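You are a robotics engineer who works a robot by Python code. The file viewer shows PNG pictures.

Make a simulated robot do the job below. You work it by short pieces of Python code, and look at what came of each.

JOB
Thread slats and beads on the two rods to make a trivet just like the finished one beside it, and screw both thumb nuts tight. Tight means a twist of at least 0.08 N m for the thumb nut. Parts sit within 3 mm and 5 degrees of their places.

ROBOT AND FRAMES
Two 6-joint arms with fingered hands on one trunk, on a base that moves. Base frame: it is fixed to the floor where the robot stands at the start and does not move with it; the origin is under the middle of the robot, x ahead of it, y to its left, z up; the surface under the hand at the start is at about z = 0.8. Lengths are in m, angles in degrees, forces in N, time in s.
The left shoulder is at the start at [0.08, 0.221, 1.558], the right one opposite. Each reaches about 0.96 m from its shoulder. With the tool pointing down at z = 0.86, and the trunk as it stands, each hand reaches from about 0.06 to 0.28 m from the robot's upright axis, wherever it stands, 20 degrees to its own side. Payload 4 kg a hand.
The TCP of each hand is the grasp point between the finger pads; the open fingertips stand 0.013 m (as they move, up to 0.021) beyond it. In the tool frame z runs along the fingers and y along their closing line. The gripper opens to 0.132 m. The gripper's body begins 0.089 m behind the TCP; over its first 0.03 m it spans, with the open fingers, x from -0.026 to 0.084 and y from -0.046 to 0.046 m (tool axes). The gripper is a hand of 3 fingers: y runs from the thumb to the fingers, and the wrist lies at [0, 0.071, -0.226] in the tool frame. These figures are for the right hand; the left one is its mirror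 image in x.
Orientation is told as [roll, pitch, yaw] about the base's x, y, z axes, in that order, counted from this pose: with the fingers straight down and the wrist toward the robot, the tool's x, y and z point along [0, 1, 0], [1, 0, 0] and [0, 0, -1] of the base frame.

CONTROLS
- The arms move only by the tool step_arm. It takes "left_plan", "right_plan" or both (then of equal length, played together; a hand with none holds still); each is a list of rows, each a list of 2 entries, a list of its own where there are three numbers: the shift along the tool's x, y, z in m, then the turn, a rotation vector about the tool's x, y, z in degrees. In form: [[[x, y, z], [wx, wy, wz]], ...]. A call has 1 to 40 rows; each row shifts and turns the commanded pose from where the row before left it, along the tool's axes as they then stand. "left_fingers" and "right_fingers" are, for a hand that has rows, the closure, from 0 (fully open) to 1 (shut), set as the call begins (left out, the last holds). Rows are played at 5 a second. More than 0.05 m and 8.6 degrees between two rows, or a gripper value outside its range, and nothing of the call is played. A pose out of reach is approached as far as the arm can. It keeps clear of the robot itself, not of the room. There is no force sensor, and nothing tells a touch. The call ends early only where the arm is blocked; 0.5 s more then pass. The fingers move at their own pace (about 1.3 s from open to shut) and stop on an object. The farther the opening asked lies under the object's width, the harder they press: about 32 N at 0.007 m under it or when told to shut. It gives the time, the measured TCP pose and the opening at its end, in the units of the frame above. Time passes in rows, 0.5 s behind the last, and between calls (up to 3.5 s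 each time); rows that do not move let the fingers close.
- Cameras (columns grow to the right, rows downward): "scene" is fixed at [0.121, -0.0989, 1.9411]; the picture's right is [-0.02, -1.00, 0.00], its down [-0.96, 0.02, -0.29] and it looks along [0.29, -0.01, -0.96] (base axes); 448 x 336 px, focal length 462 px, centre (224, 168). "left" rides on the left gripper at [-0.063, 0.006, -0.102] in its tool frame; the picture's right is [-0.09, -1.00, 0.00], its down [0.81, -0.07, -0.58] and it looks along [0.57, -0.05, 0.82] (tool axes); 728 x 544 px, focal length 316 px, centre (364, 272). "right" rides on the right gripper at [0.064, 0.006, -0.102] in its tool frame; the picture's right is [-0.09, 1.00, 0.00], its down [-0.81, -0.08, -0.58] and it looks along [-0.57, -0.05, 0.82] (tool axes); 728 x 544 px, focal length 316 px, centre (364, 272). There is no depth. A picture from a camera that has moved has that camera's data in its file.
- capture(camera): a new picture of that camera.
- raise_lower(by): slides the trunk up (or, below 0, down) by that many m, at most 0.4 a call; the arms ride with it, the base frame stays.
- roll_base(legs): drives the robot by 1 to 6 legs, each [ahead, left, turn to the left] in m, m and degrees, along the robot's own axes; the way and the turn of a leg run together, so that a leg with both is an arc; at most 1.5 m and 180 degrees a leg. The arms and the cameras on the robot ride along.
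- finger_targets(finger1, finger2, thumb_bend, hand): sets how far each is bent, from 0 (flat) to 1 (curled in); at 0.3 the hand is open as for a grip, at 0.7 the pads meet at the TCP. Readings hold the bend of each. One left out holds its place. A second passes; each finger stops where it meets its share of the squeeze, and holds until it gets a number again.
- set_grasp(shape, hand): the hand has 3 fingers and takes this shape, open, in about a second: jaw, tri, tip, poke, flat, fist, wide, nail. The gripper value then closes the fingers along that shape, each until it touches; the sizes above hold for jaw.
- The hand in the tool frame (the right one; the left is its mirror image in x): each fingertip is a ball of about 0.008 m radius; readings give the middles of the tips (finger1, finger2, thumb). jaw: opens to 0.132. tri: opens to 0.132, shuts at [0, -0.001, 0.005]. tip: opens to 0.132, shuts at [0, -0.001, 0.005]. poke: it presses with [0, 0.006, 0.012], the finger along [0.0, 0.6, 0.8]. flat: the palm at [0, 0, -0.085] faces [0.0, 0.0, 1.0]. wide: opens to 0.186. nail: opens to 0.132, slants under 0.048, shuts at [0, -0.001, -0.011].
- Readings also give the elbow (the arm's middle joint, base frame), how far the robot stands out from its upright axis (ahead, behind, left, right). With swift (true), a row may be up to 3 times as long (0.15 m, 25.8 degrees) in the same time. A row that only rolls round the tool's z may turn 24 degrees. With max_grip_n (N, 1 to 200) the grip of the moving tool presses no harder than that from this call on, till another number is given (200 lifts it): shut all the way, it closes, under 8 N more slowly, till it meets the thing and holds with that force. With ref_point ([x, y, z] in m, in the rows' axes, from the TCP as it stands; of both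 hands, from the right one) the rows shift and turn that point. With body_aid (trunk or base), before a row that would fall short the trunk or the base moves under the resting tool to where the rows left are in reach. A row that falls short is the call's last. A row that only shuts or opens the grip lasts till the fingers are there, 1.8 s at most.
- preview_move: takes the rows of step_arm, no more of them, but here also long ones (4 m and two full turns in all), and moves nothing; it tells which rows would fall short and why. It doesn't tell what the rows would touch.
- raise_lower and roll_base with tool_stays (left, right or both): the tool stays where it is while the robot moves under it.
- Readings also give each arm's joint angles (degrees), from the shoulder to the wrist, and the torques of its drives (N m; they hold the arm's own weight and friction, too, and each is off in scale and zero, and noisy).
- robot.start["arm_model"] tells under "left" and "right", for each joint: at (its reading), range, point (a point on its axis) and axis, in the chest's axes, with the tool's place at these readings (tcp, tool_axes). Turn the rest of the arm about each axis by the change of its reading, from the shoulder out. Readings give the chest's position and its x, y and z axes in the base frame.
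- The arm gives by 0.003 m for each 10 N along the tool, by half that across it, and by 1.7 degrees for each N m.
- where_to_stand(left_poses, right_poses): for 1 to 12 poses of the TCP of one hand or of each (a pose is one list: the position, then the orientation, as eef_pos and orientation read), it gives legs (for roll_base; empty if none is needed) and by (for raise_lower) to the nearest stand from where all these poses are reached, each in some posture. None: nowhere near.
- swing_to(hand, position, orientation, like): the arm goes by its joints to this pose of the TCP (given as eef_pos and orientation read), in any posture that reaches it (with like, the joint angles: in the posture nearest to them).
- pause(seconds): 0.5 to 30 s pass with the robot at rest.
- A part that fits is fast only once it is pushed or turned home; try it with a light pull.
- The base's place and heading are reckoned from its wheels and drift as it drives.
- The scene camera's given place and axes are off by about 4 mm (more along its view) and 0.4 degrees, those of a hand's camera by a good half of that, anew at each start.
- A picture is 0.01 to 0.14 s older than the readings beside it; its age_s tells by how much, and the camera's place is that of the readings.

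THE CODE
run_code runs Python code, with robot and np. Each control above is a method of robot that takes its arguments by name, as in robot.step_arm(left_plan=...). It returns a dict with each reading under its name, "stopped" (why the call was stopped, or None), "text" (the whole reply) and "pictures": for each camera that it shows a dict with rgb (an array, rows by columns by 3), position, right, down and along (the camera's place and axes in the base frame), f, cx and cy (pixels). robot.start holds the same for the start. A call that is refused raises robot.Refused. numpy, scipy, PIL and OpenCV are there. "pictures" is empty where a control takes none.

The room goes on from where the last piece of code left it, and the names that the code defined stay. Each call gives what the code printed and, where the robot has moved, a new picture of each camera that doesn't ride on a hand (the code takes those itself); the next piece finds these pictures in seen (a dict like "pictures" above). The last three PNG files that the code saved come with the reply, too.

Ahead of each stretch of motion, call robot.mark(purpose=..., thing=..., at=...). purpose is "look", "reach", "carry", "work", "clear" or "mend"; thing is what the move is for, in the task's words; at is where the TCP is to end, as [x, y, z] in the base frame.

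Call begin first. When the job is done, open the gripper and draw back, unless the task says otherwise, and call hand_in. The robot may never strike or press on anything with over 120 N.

Request:
begin()

```text
The code runs in /workdir/runs/start0.
time: 0.0
left_eef_pos: [0.6004, 0.2222, 0.9425]
left_orientation: [0.0, -0.1, -0.1]
left_gripper_width: 0.1321
left_shape: jaw
left_bend: [0.3, 0.3, 0.3]
left_fingertips: [[-0.012, 0.0734, 0.0052], [0.0121, 0.0738, 0.0051], [0.0, -0.0747, 0.0041]]
left_joint angles: [0.0, 38.6, 0.0, 37.6, 0.0, -115.9, 0.0]
left_joint torques: [0.93, 21.32, 1.63, 3.91, -0.23, -0.38, 0.03]
left_elbow: [0.3433, 0.222, 1.2911]
right_eef_pos: [0.5999, -0.2207, 0.9429]
right_orientation: [0.0, 0.0, -0.1]
right_gripper_width: 0.132
right_shape: jaw
right_bend: [0.3, 0.3, 0.3]
right_fingertips: [[0.011, 0.0744, 0.0052], [-0.0123, 0.0742, 0.0056], [-0.0002, -0.0747, 0.0042]]
right_joint angles: [0.0, 38.8, 0.0, 37.3, 0.0, -115.9, 0.0]
right_joint torques: [1.2, 19.05, -0.86, 4.32, -0.57, -0.65, 0.5]
right_elbow: [0.3443, -0.2197, 1.2914]
trunk travel left (down, up): [-0.811, 0.029]
robot x, y, heading: [-0.0001, -0.0013, 0.4]
stands out: [0.726, 0.29, 0.293, 0.293]
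chest position: [0.0064, 0.0004, 1.5577]
chest axes: [[1.0, 0.0, -0.0036], [0.0, 1.0, 0.0], [0.0036, 0.0, 1.0]]
at 0 s; pictures: scene
```

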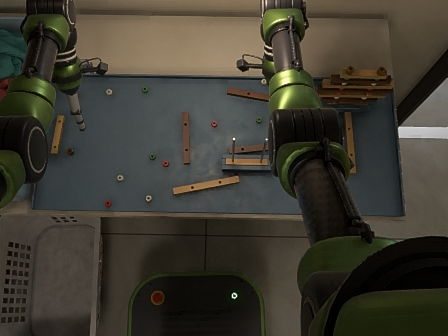

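```python
import numpy as np, cv2, json
from PIL import Image
print(robot.start.keys())
print(robot.start['arm_model'])
P={}
for c in ['scene','left','right']:
    r=robot.capture(camera=c)
    p=r['pictures'][c]; P[c]=p
    print(c,{k:v for k,v in p.items() if k!='rgb'})
    im=Image.fromarray(p['rgb'])
    if c=='scene': im=im.resize((448*3,336*3),Image.LANCZOS)
    else: im=im.resize((728*2,544*2),Image.LANCZOS)
    im.save(f'{c}0.png')
```

```text
dict_keys(['stopped', 'text', 'time', 'left_eef_pos', 'left_orientation', 'left_gripper_width', 'left_shape', 'left_bend', 'left_fingertips', 'left_joint angles', 'left_joint torques', 'left_elbow', 'right_eef_pos', 'right_orientation', 'right_gripper_width', 'right_shape', 'right_bend', 'right_fingertips', 'right_joint angles', 'right_joint torques', 'right_elbow', 'trunk travel left (down, up)', 'robot x, y, heading', 'stands out', 'chest position', 'chest axes', 'pictures', 'arm_model'])
{'left': {'at': [-0.01, 38.58, 0.0, 37.63, -0.03, -115.94, -0.04], 'range': [[-107.0, 107.0], [-66.0, 124.0], [0.0, 0.0], [2.0, 147.0], [-164.0, 164.0], [-115.0, 115.0], [-172.0, 172.0]], 'point': [[0.074, 0.2208, 0.104], [0.0744, 0.2208, 0.0004], [0.1449, 0.2208, -0.0873], [0.3389, 0.2208, -0.2681], [0.4363, 0.2208, -0.3307], [0.6624, 0.2208, -0.3854], [0.6179, 0.2208, -0.4394]], 'axis': [[-0.0036, 0.0, 1.0], [-0.0001, -1.0, 0.0], [0.0, 0.0, 0.0], [-0.0001, -1.0, 0.0], [-0.972, 0.0001, 0.2349], [-0.0002, -1.0, -0.0006], [0.6364, -0.0006, 0.7714]], 'slides': [False, False, False, False, False, False, False], 'tcp': [0.5936, 0.2209, -0.6116], 'tool_axes': [[0.0007, 1.0, 0.0001], [1.0, -0.0007, 0.0083], [0.0083, 0.0001, -1.0]]}, 'right': {'at': [0.0, 38.76, 0.0, 37.31, 0.0, -115.94, 0.0], 'range': [[-107.0, 107.0], [-66.0, 124.0], [0.0, 0.0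], [2.0, 147.0], [-164.0, 164.0], [-115.0, 115.0], [-172.0, 172.0]], 'point': [[0.074, -0.2208, 0.104], [0.0744, -0.2208, 0.0004], [0.1452, -0.2208, -0.0871], [0.3398, -0.2208, -0.2673], [0.4371, -0.2208, -0.3301], [0.663, -0.2209, -0.3852], [0.6183, -0.2209, -0.4391]], 'axis': [[0.0036, 0.0, -1.0], [-0.0001, -1.0, 0.0], [0.0, 0.0, 0.0], [-0.0001, -1.0, 0.0], [0.9715, -0.0001, -0.2371], [0.0, -1.0, 0.0001], [-0.6382, 0.0, -0.7699]], 'slides': [False, False, False, False, False, False, False], 'tcp': [0.5936, -0.2209, -0.6113], 'tool_axes': [[0.0, 1.0, -0.0001], [1.0, 0.0, 0.006], [0.006, -0.0001, -1.0]]}}
scene {'position': array([ 0.121 , -0.0989,  1.9411]), 'right': array([-0.0229, -0.9997,  0.    ]), 'down': array([-0.9563,  0.0219, -0.2915]), 'along': array([ 0.2914, -0.0067, -0.9566]), 'f': 461.6, 'cx': 224.0, 'cy': 168.0, 'age_s': 0.024}
left {'position': array([0.606 , 0.1571, 1.0453]), 'right': array([-0.9958, -0.0925,  0.0017]), 'down': array([-0.0747,  0.815 ,  0.5747]), 'along': array([-0.0545,  0.572 , -0.8184]), 'f': 316.3, 'cx': 364.0, 'cy': 272.0, 'age_s': 0.046}
right {'position': array([ 0.6064, -0.1578,  1.0444]), 'right': array([ 0.9957, -0.0931, -0.0023]), 'down': array([-0.0749, -0.8143,  0.5756]), 'along': array([-0.0554, -0.5729, -0.8178]), 'f': 316.3, 'cx': 364.0, 'cy': 272.0, 'age_s': 0.023}
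at 0 s; pictures: scene0.png, left0.png, right0.png
```

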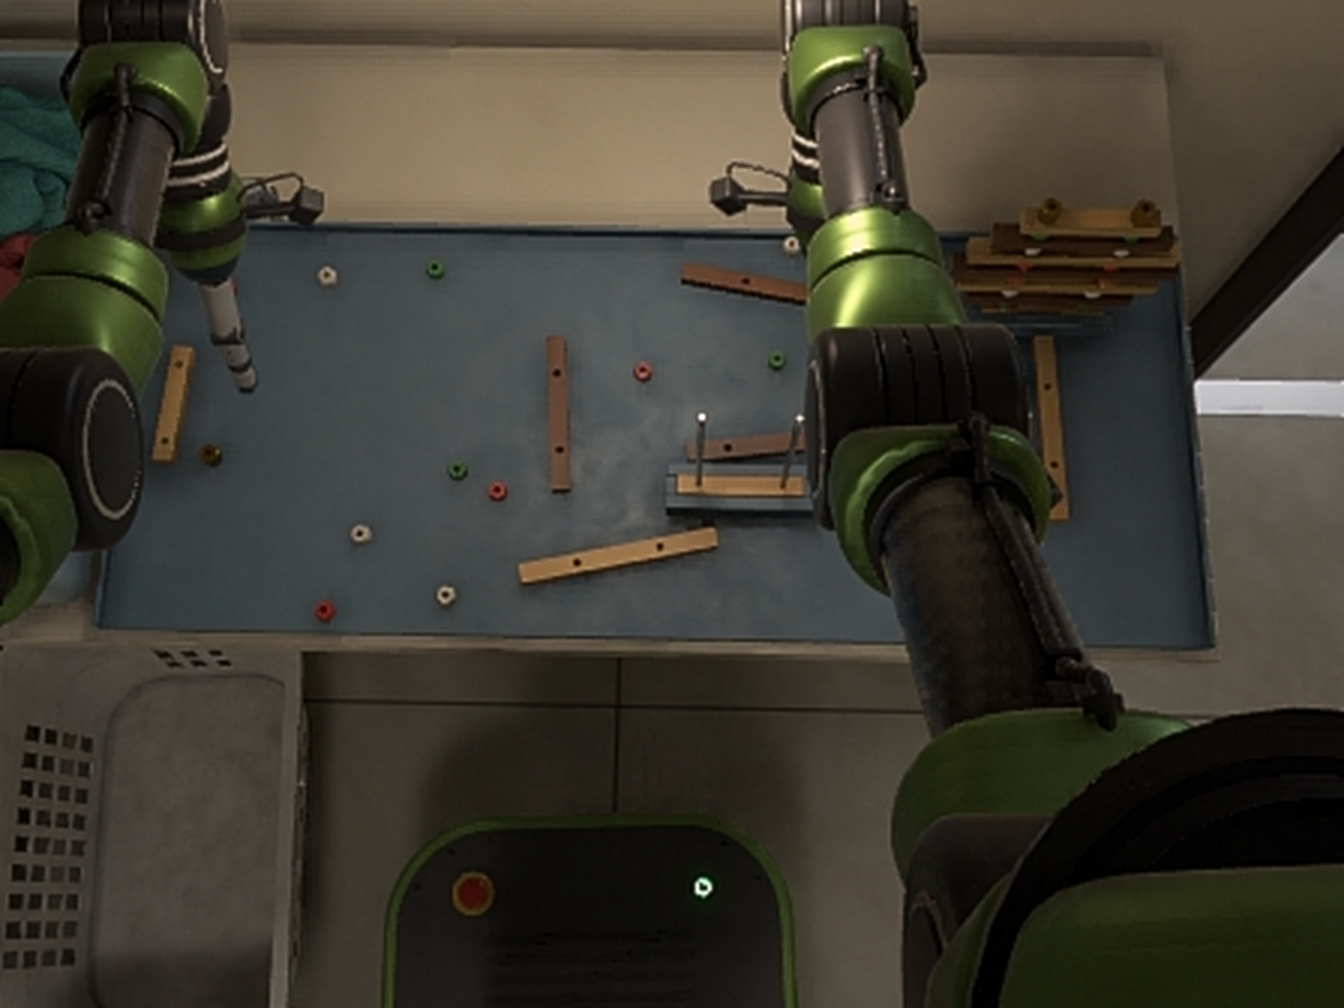

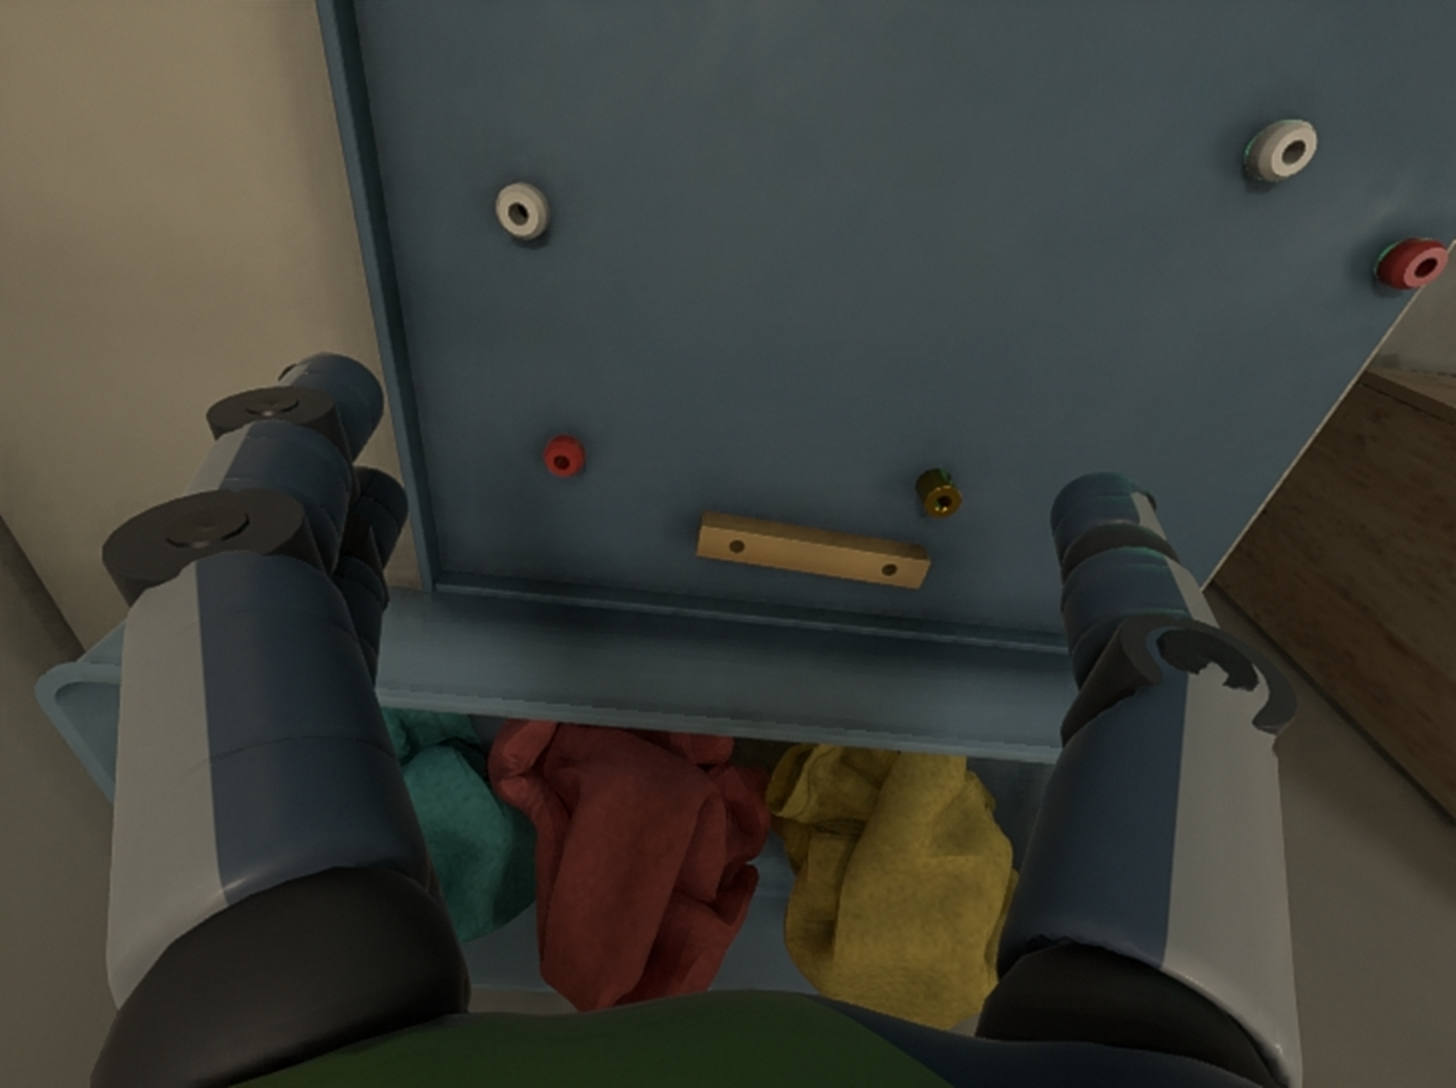

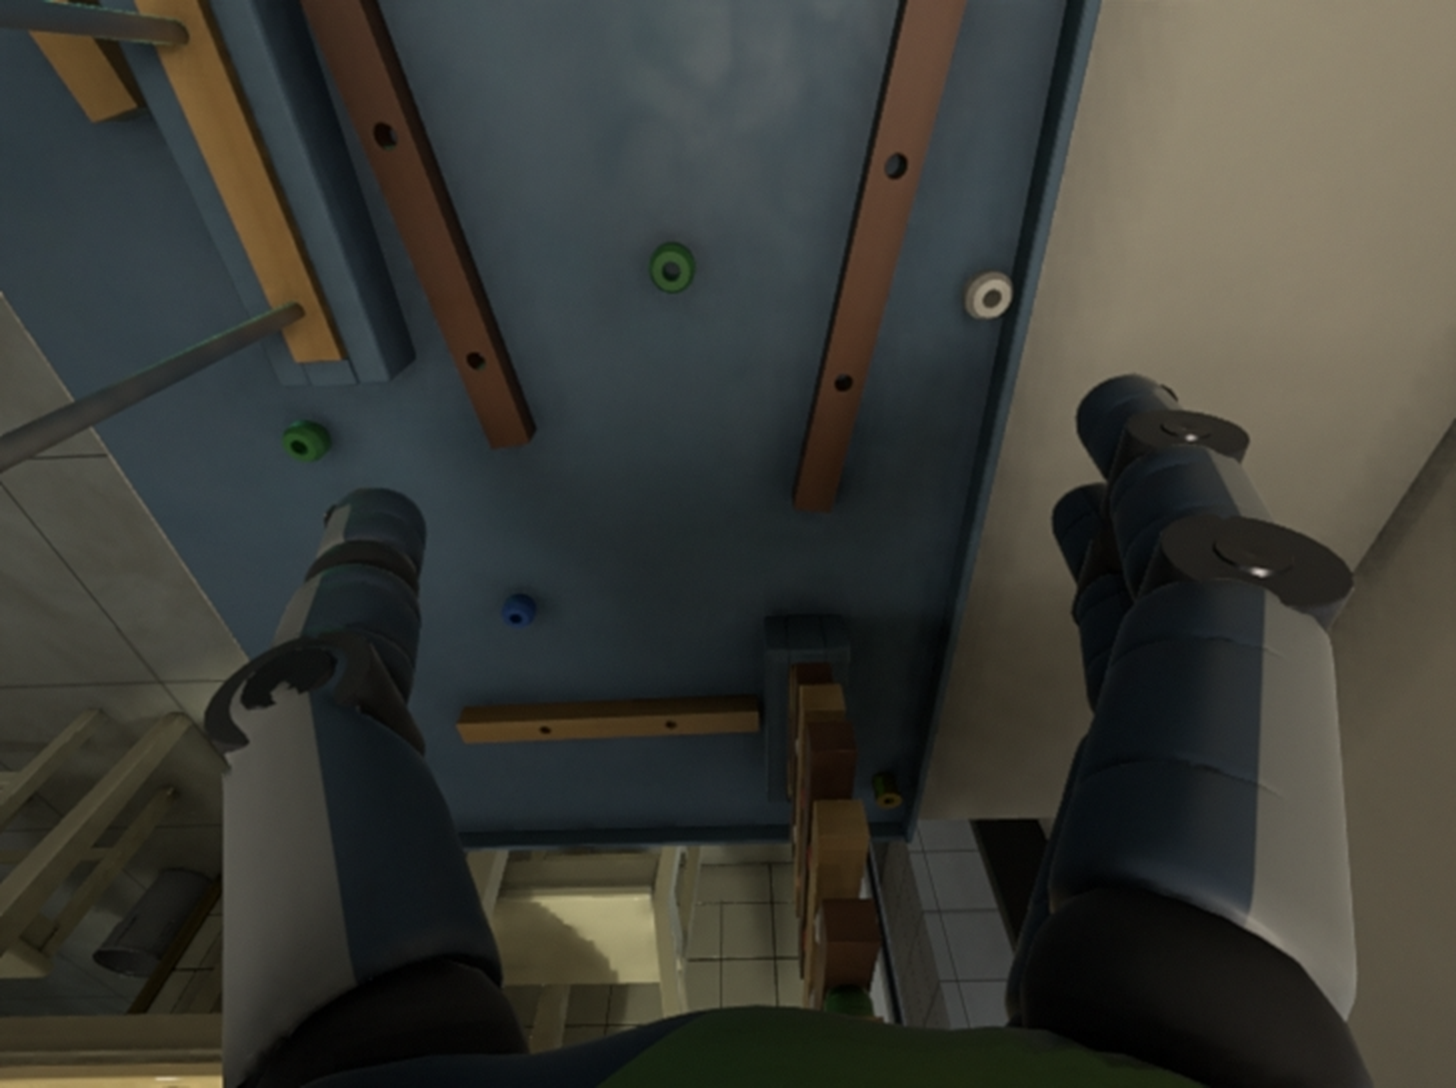

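```python
import time
def grab(c,n=1):
    acc=None
    for i in range(n):
        p=robot.capture(camera=c)['pictures'][c]
        acc=p['rgb'].astype(float) if acc is None else acc+p['rgb']
    p=dict(p); p['rgb']=(acc/n).clip(0,255).astype(np.uint8); p['f32']=acc/n
    return p
def crop(p,x0,y0,x1,y1,s,name,gain=1.0,gamma=1.0):
    a=p['rgb'][y0:y1,x0:x1].astype(float)
    a=(255*(a*gain/255).clip(0,1)**gamma).astype(np.uint8)
    Image.fromarray(a).resize(((x1-x0)*s,(y1-y0)*s),Image.BICUBIC).save(name)
def ray(p,u,v):
    d=p['along']+p['right']*(u-p['cx'])/p['f']+p['down']*(v-p['cy'])/p['f']
    return d/np.linalg.norm(d)
def onz(p,u,v,z):
    d=ray(p,u,v); o=p['position']; return o+d*(z-o[2])/d[2]
def proj(p,X):
    d=np.asarray(X)-p['position']; z=d@p['along']
    return np.array([p['cx']+p['f']*(d@p['right'])/z,p['cy']+p['f']*(d@p['down'])/z]).T
S0=grab('scene',6)
print(robot.capture(camera='scene')['time'])
crop(S0,305,55,405,125,12,'a.png',1.5,0.8)
crop(S0,160,100,290,205,10,'b.png',1.4,0.85)
```

```text
Traceback (most recent call last):
  File "code2", line 23, in <module>
    print(robot.capture(camera='scene')['time'])
          ~~~~~~~~~~~~~~~~~~~~~~~~~~~~~^^^^^^^^
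KeyError: 'time'
at 0 s; pictures: none, as the robot has not moved
```

```python
print(robot.capture(camera='scene').keys())
crop(S0,305,55,405,125,12,'a.png',1.5,0.8)
crop(S0,160,100,290,205,10,'b.png',1.4,0.85)
```

```text
dict_keys(['stopped', 'text', 'taken', 'pictures'])
at 0 s; pictures: a.png, b.png
```

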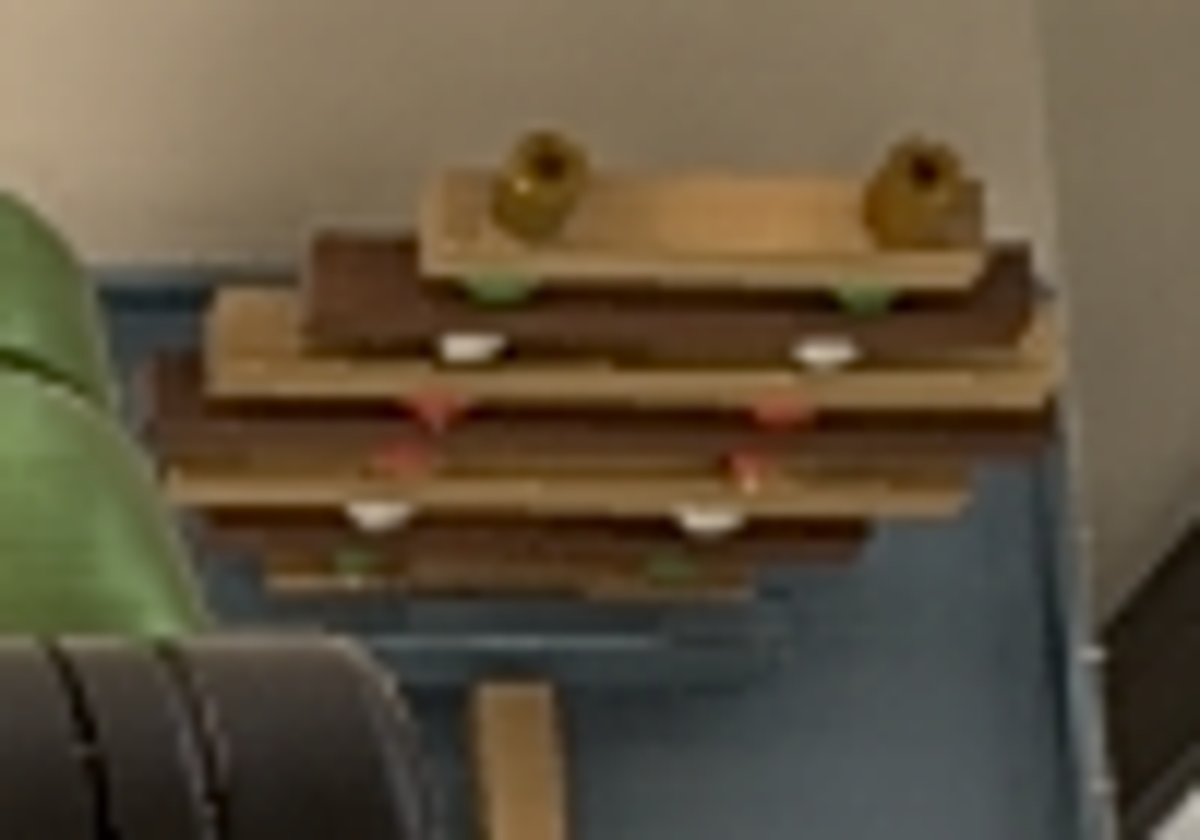

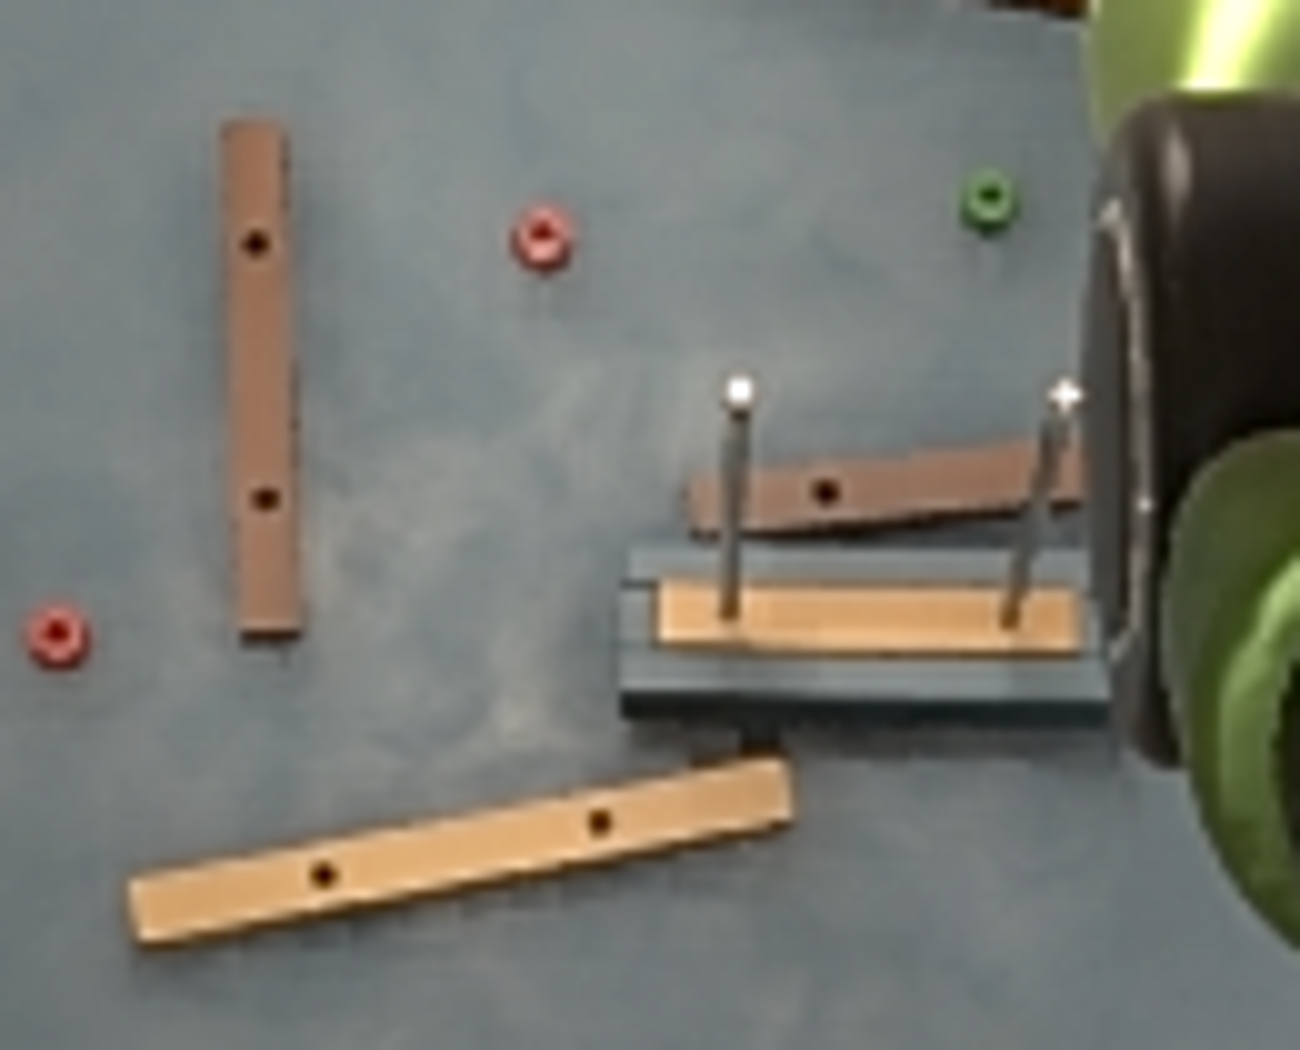

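```python
L0=grab('left',4); R0=grab('right',4)
crop(R0,0,0,364,272,4,'a.png',1.6,0.8)
crop(R0,300,40,540,280,5,'b.png',1.6,0.8)
crop(R0,200,270,500,544,4,'c.png',2.0,0.7)
```

```text
at 0 s; pictures: a.png, b.png, c.png
```

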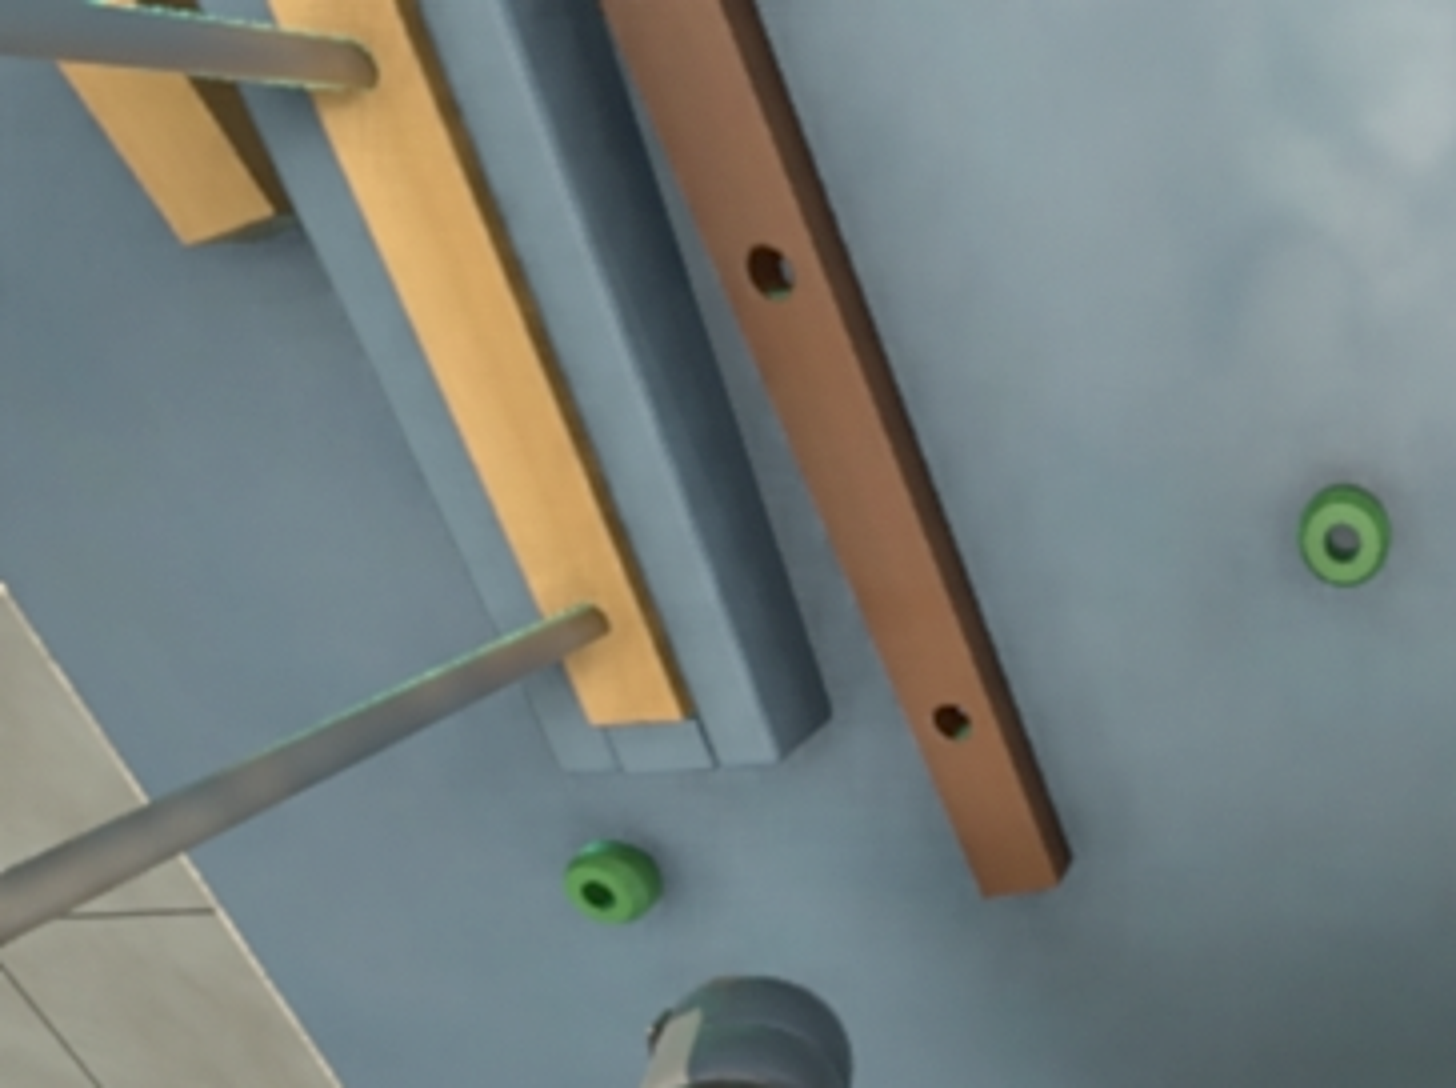

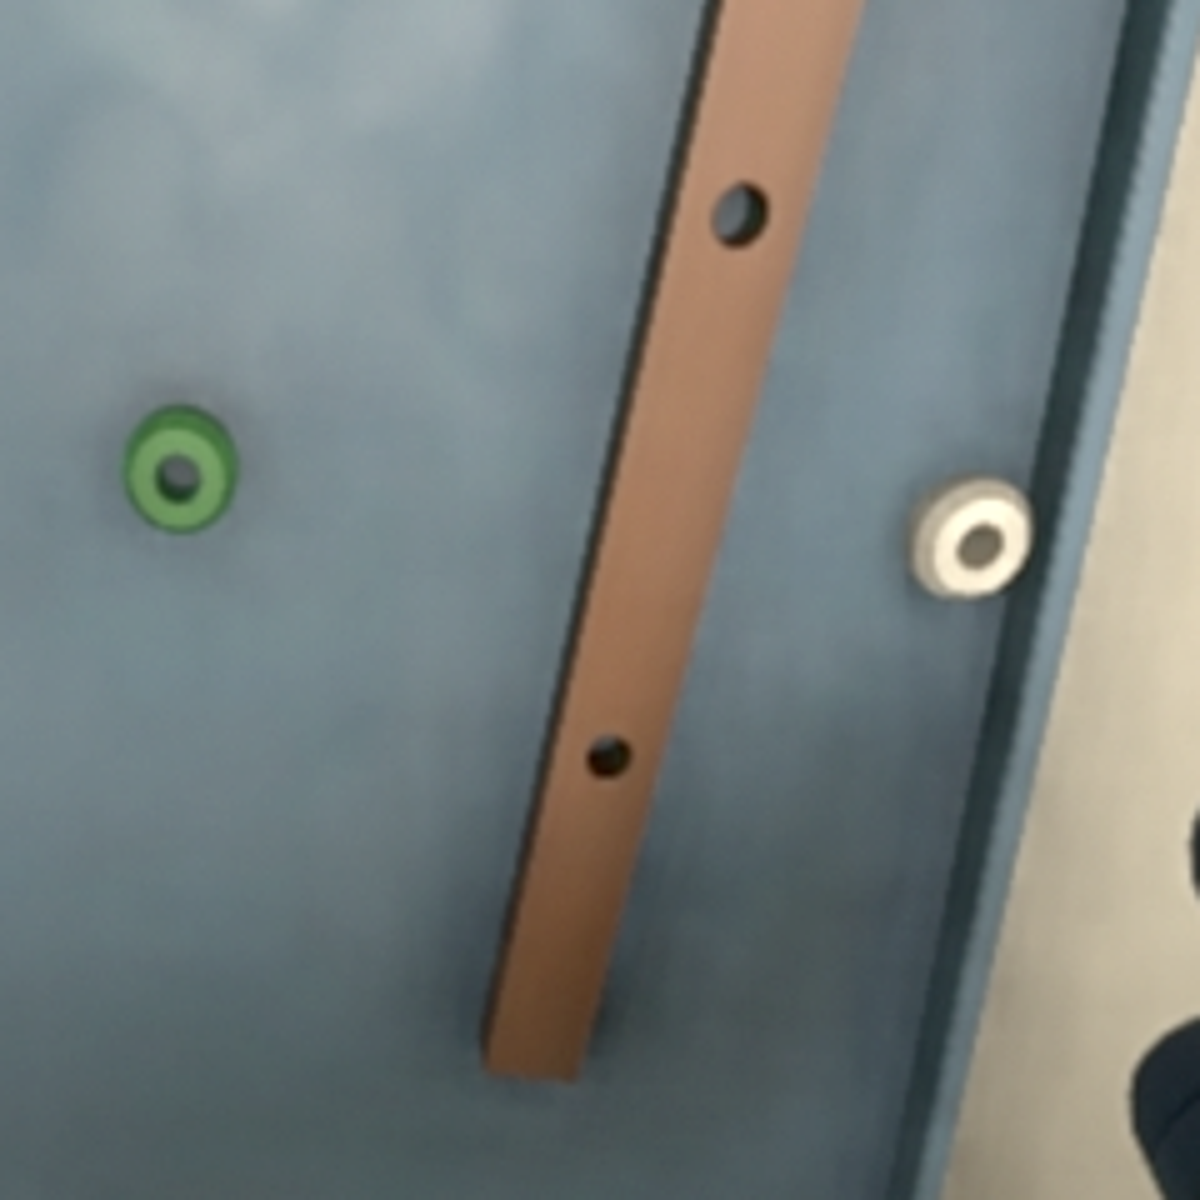

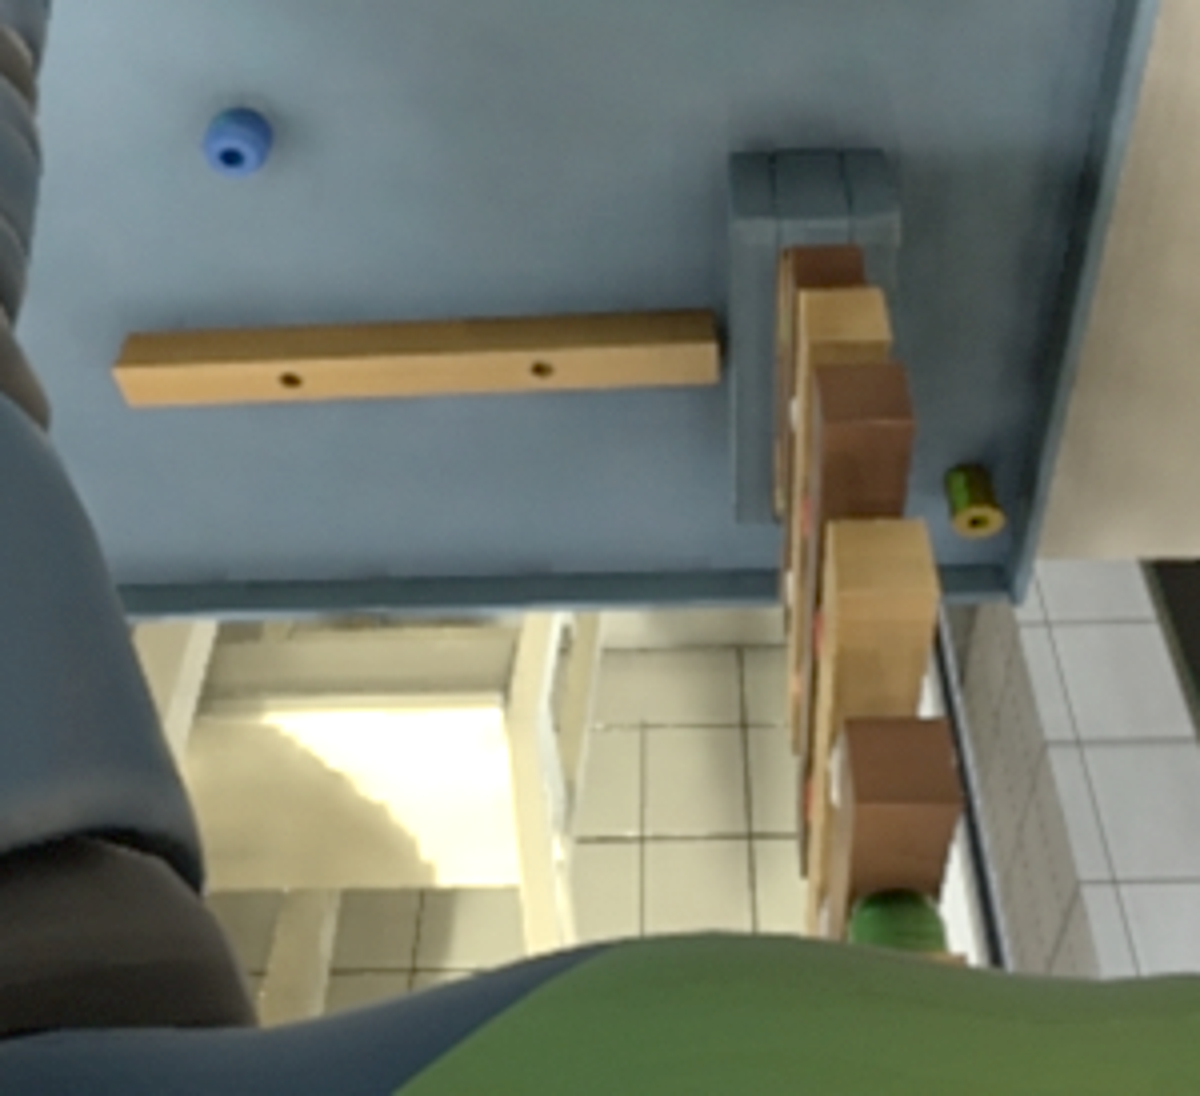

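```python
crop(L0,230,70,500,320,5,'a.png',1.6,0.8)
crop(L0,600,40,728,170,8,'b.png',1.6,0.8)
crop(S0,20,65,410,225,4,'c.png',1.4,0.85)
```

```text
at 0 s; pictures: a.png, b.png, c.png
```

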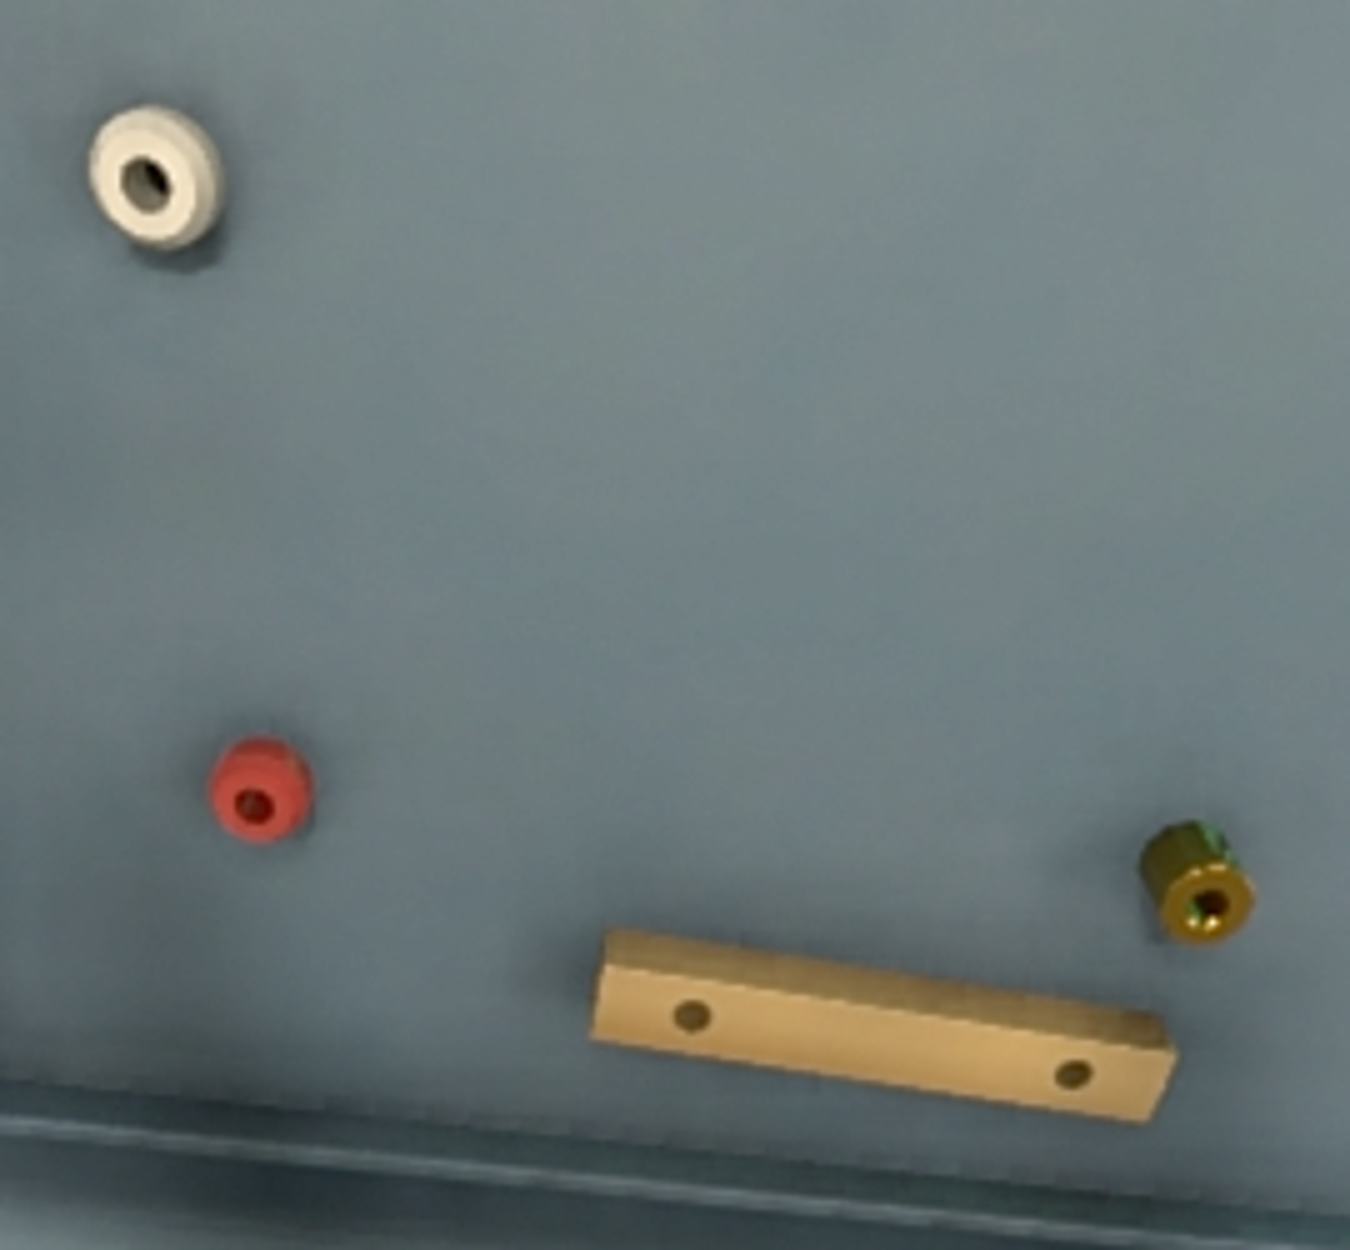

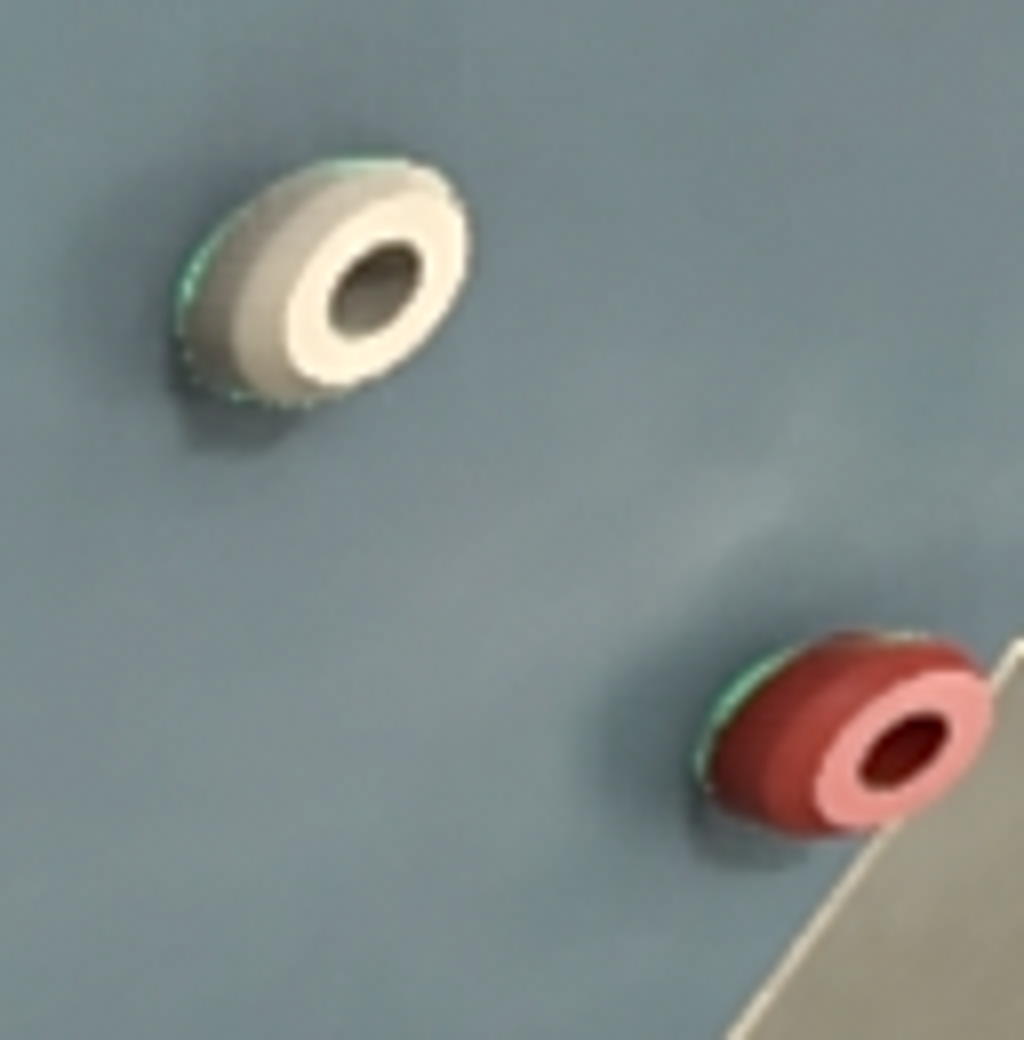

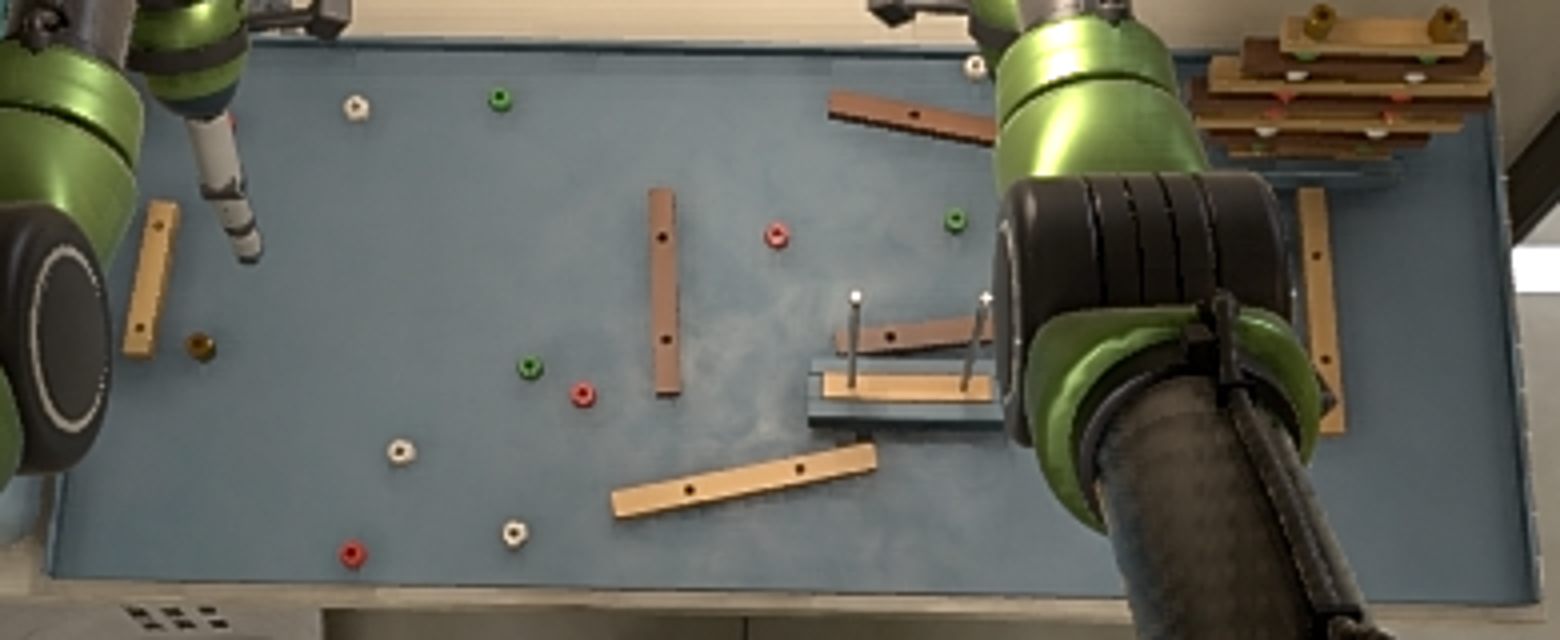

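```python
def tri(obs):
    A=np.zeros((3,3));b=np.zeros(3)
    for p,u,v in obs:
        d=ray(p,u,v);M=np.eye(3)-np.outer(d,d);A+=M;b+=M@p['position']
    X=np.linalg.solve(A,b)
    return X,[np.round(proj(p,X)-[u,v],1) for p,u,v in obs]
np.set_printoptions(precision=4,suppress=True,linewidth=160)
sc=lambda X,Y:(S0,20+X/4,65+Y/4)
sb=lambda X,Y:(S0,160+X/10,100+Y/10)
ra=lambda X,Y:(R0,X/4,Y/4)
rb=lambda X,Y:(R0,300+X/5,40+Y/5)
rc=lambda X,Y:(R0,200+X/4,270+Y/4)
la=lambda X,Y:(L0,230+X/5,70+Y/5)
lb=lambda X,Y:(L0,600+X/8,40+Y/8)
for n,o in dict(green=[sb(990,195),rb(178,478)],white=[sc(976,65),rb(980,546)],hole=[sb(826,491),ra(771,271)],hole2=[sc(913,114),rb(740,215)],
   rodL=[sb(729,615),ra(355,64)],rodR=[sb(1010,623),ra(590,622)],lh1=[sc(1316,256),rc(542,369)],lh2=[sc(1326,359),rc(290,379)],
   wL=[sc(356,106),la(146,184)],sh1=[sc(158,226),la(692,1016)],sh2=[sc(140,328),la(1073,1074)],nut=[sc(199,343),la(1207,905)],w2=[sc(400,451),lb(375,288)],r2=[sc(352,552),lb(904,750)]).items():
    print(n,*tri(o))
for z in (0.81,0.815,0.82):
    print(z)
    for n,o in dict(g=rb(178,478),gl=rb(156,478),gr=rb(200,478),gL=rb(124,470),gR=rb(237,470),h1=rb(740,215),h1l=rb(712,215),h1r=rb(768,215),h2=rb(609,757),e1=rb(485,1075),e2=rb(578,1080),h3=ra(771,271),h4=ra(952,720),e3=ra(983,897),e4=ra(1058,888),
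        nut=rc(978,520),g4=ra(597,893),blue=rc(231,157),red=la(254,806)).items():
        print('  ',n,onz(*o,z))
```

```text
green [ 0.5849 -0.1993  0.8398] [array([-0.2,  0.1]), array([0.3, 0.9])]
white [ 0.6784 -0.2127  0.8617] [array([-1. ,  1.5]), array([6.1, 5.1])]
hole [ 0.5083 -0.1562  0.8309] [array([0.4, 0. ]), array([-0.5, -2.1])]
hole2 [ 0.6442 -0.1736  0.8709] [array([ 0.3, -0. ]), array([-0.1, -2. ])]
rodL [ 0.4716 -0.1304  0.8435] [array([0.5, 0.1]), array([-1.1, -3.1])]
rodR [ 0.468  -0.1989  0.8437] [array([-0.1,  0. ]), array([0.3, 0.5])]
lh1 [ 0.5541 -0.4296  0.8261] [array([-1.1,  1.8]), array([3.8, 3.2])]
lh2 [ 0.4849 -0.4287  0.8252] [array([-1.3,  1.5]), array([3.2, 3.2])]
wL [0.6539 0.1822 0.8774] [array([-0.6,  0.3]), array([-1.8, -3.7])]
sh1 [0.5904 0.3113 0.8337] [array([1.7, 1.2]), array([-3.3,  5.1])]
sh2 [0.5228 0.3188 0.8308] [array([1.6, 0.8]), array([-2.3,  4.2])]
nut [0.5112 0.2797 0.8355] [array([1.2, 0.4]), array([-1.5,  3.7])]
w2 [0.4402 0.1541 0.8289] [array([0., 0.]), array([ 0.1, -0.2])]
r2 [0.3767 0.1808 0.827 ] [array([ 0.2, -0. ]), array([-0.2,  0.8])]
0.81
   g [ 0.5817 -0.2047  0.81  ]
   gl [ 0.5786 -0.2044  0.81  ]
   gr [ 0.5847 -0.205   0.81  ]
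   gL [ 0.5743 -0.203   0.81  ]
   gR [ 0.59   -0.2045  0.81  ]
   h1 [ 0.6576 -0.1802  0.81  ]
   h1l [ 0.654  -0.1799  0.81  ]
   h1r [ 0.6611 -0.1805  0.81  ]
   h2 [ 0.6418 -0.2507  0.81  ]
   e1 [ 0.6209 -0.3066  0.81  ]
   e2 [ 0.6371 -0.3091  0.81  ]
   h3 [ 0.4987 -0.1571  0.81  ]
   h4 [ 0.5039 -0.229   0.81  ]
   e3 [ 0.4984 -0.2655  0.81  ]
   e4 [ 0.5143 -0.2649  0.81  ]
   nut [ 0.6735 -0.5286  0.81  ]
   g4 [ 0.4199 -0.2573  0.81  ]
   blue [ 0.4817 -0.3572  0.81  ]
   red [0.6632 0.2865 0.81  ]
0.815
   g [ 0.5822 -0.2037  0.815 ]
   gl [ 0.5792 -0.2035  0.815 ]
   gr [ 0.5852 -0.204   0.815 ]
   gL [ 0.575 -0.202  0.815]
   gR [ 0.5903 -0.2035  0.815 ]
   h1 [ 0.6565 -0.1797  0.815 ]
   h1l [ 0.653  -0.1794  0.815 ]
   h1r [ 0.66  -0.18   0.815]
   h2 [ 0.641  -0.2487  0.815 ]
   e1 [ 0.6206 -0.3034  0.815 ]
   e2 [ 0.6364 -0.3059  0.815 ]
   h3 [ 0.501  -0.1572  0.815 ]
   h4 [ 0.5061 -0.2275  0.815 ]
   e3 [ 0.5007 -0.2632  0.815 ]
   e4 [ 0.5163 -0.2626  0.815 ]
   nut [ 0.6721 -0.5207  0.815 ]
   g4 [ 0.4239 -0.2552  0.815 ]
   blue [ 0.4843 -0.353   0.815 ]
   red [0.662  0.2838 0.815 ]
0.82
   g [ 0.5827 -0.2027  0.82  ]
   gl [ 0.5798 -0.2025  0.82  ]
   gr [ 0.5856 -0.203   0.82  ]
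   gL [ 0.5757 -0.2011  0.82  ]
   gR [ 0.5907 -0.2025  0.82  ]
   h1 [ 0.6554 -0.1792  0.82  ]
   h1l [ 0.652  -0.1789  0.82  ]
   h1r [ 0.6588 -0.1796  0.82  ]
   h2 [ 0.6403 -0.2467  0.82  ]
   e1 [ 0.6203 -0.3002  0.82  ]
   e2 [ 0.6358 -0.3026  0.82  ]
   h3 [ 0.5033 -0.1572  0.82  ]
   h4 [ 0.5083 -0.226   0.82  ]
   e3 [ 0.503  -0.2609  0.82  ]
   e4 [ 0.5182 -0.2603  0.82  ]
   nut [ 0.6707 -0.5128  0.82  ]
   g4 [ 0.4279 -0.2531  0.82  ]
   blue [ 0.487  -0.3487  0.82  ]
   red [0.6608 0.281  0.82  ]
at 0 s; pictures: none, as the robot has not moved
```

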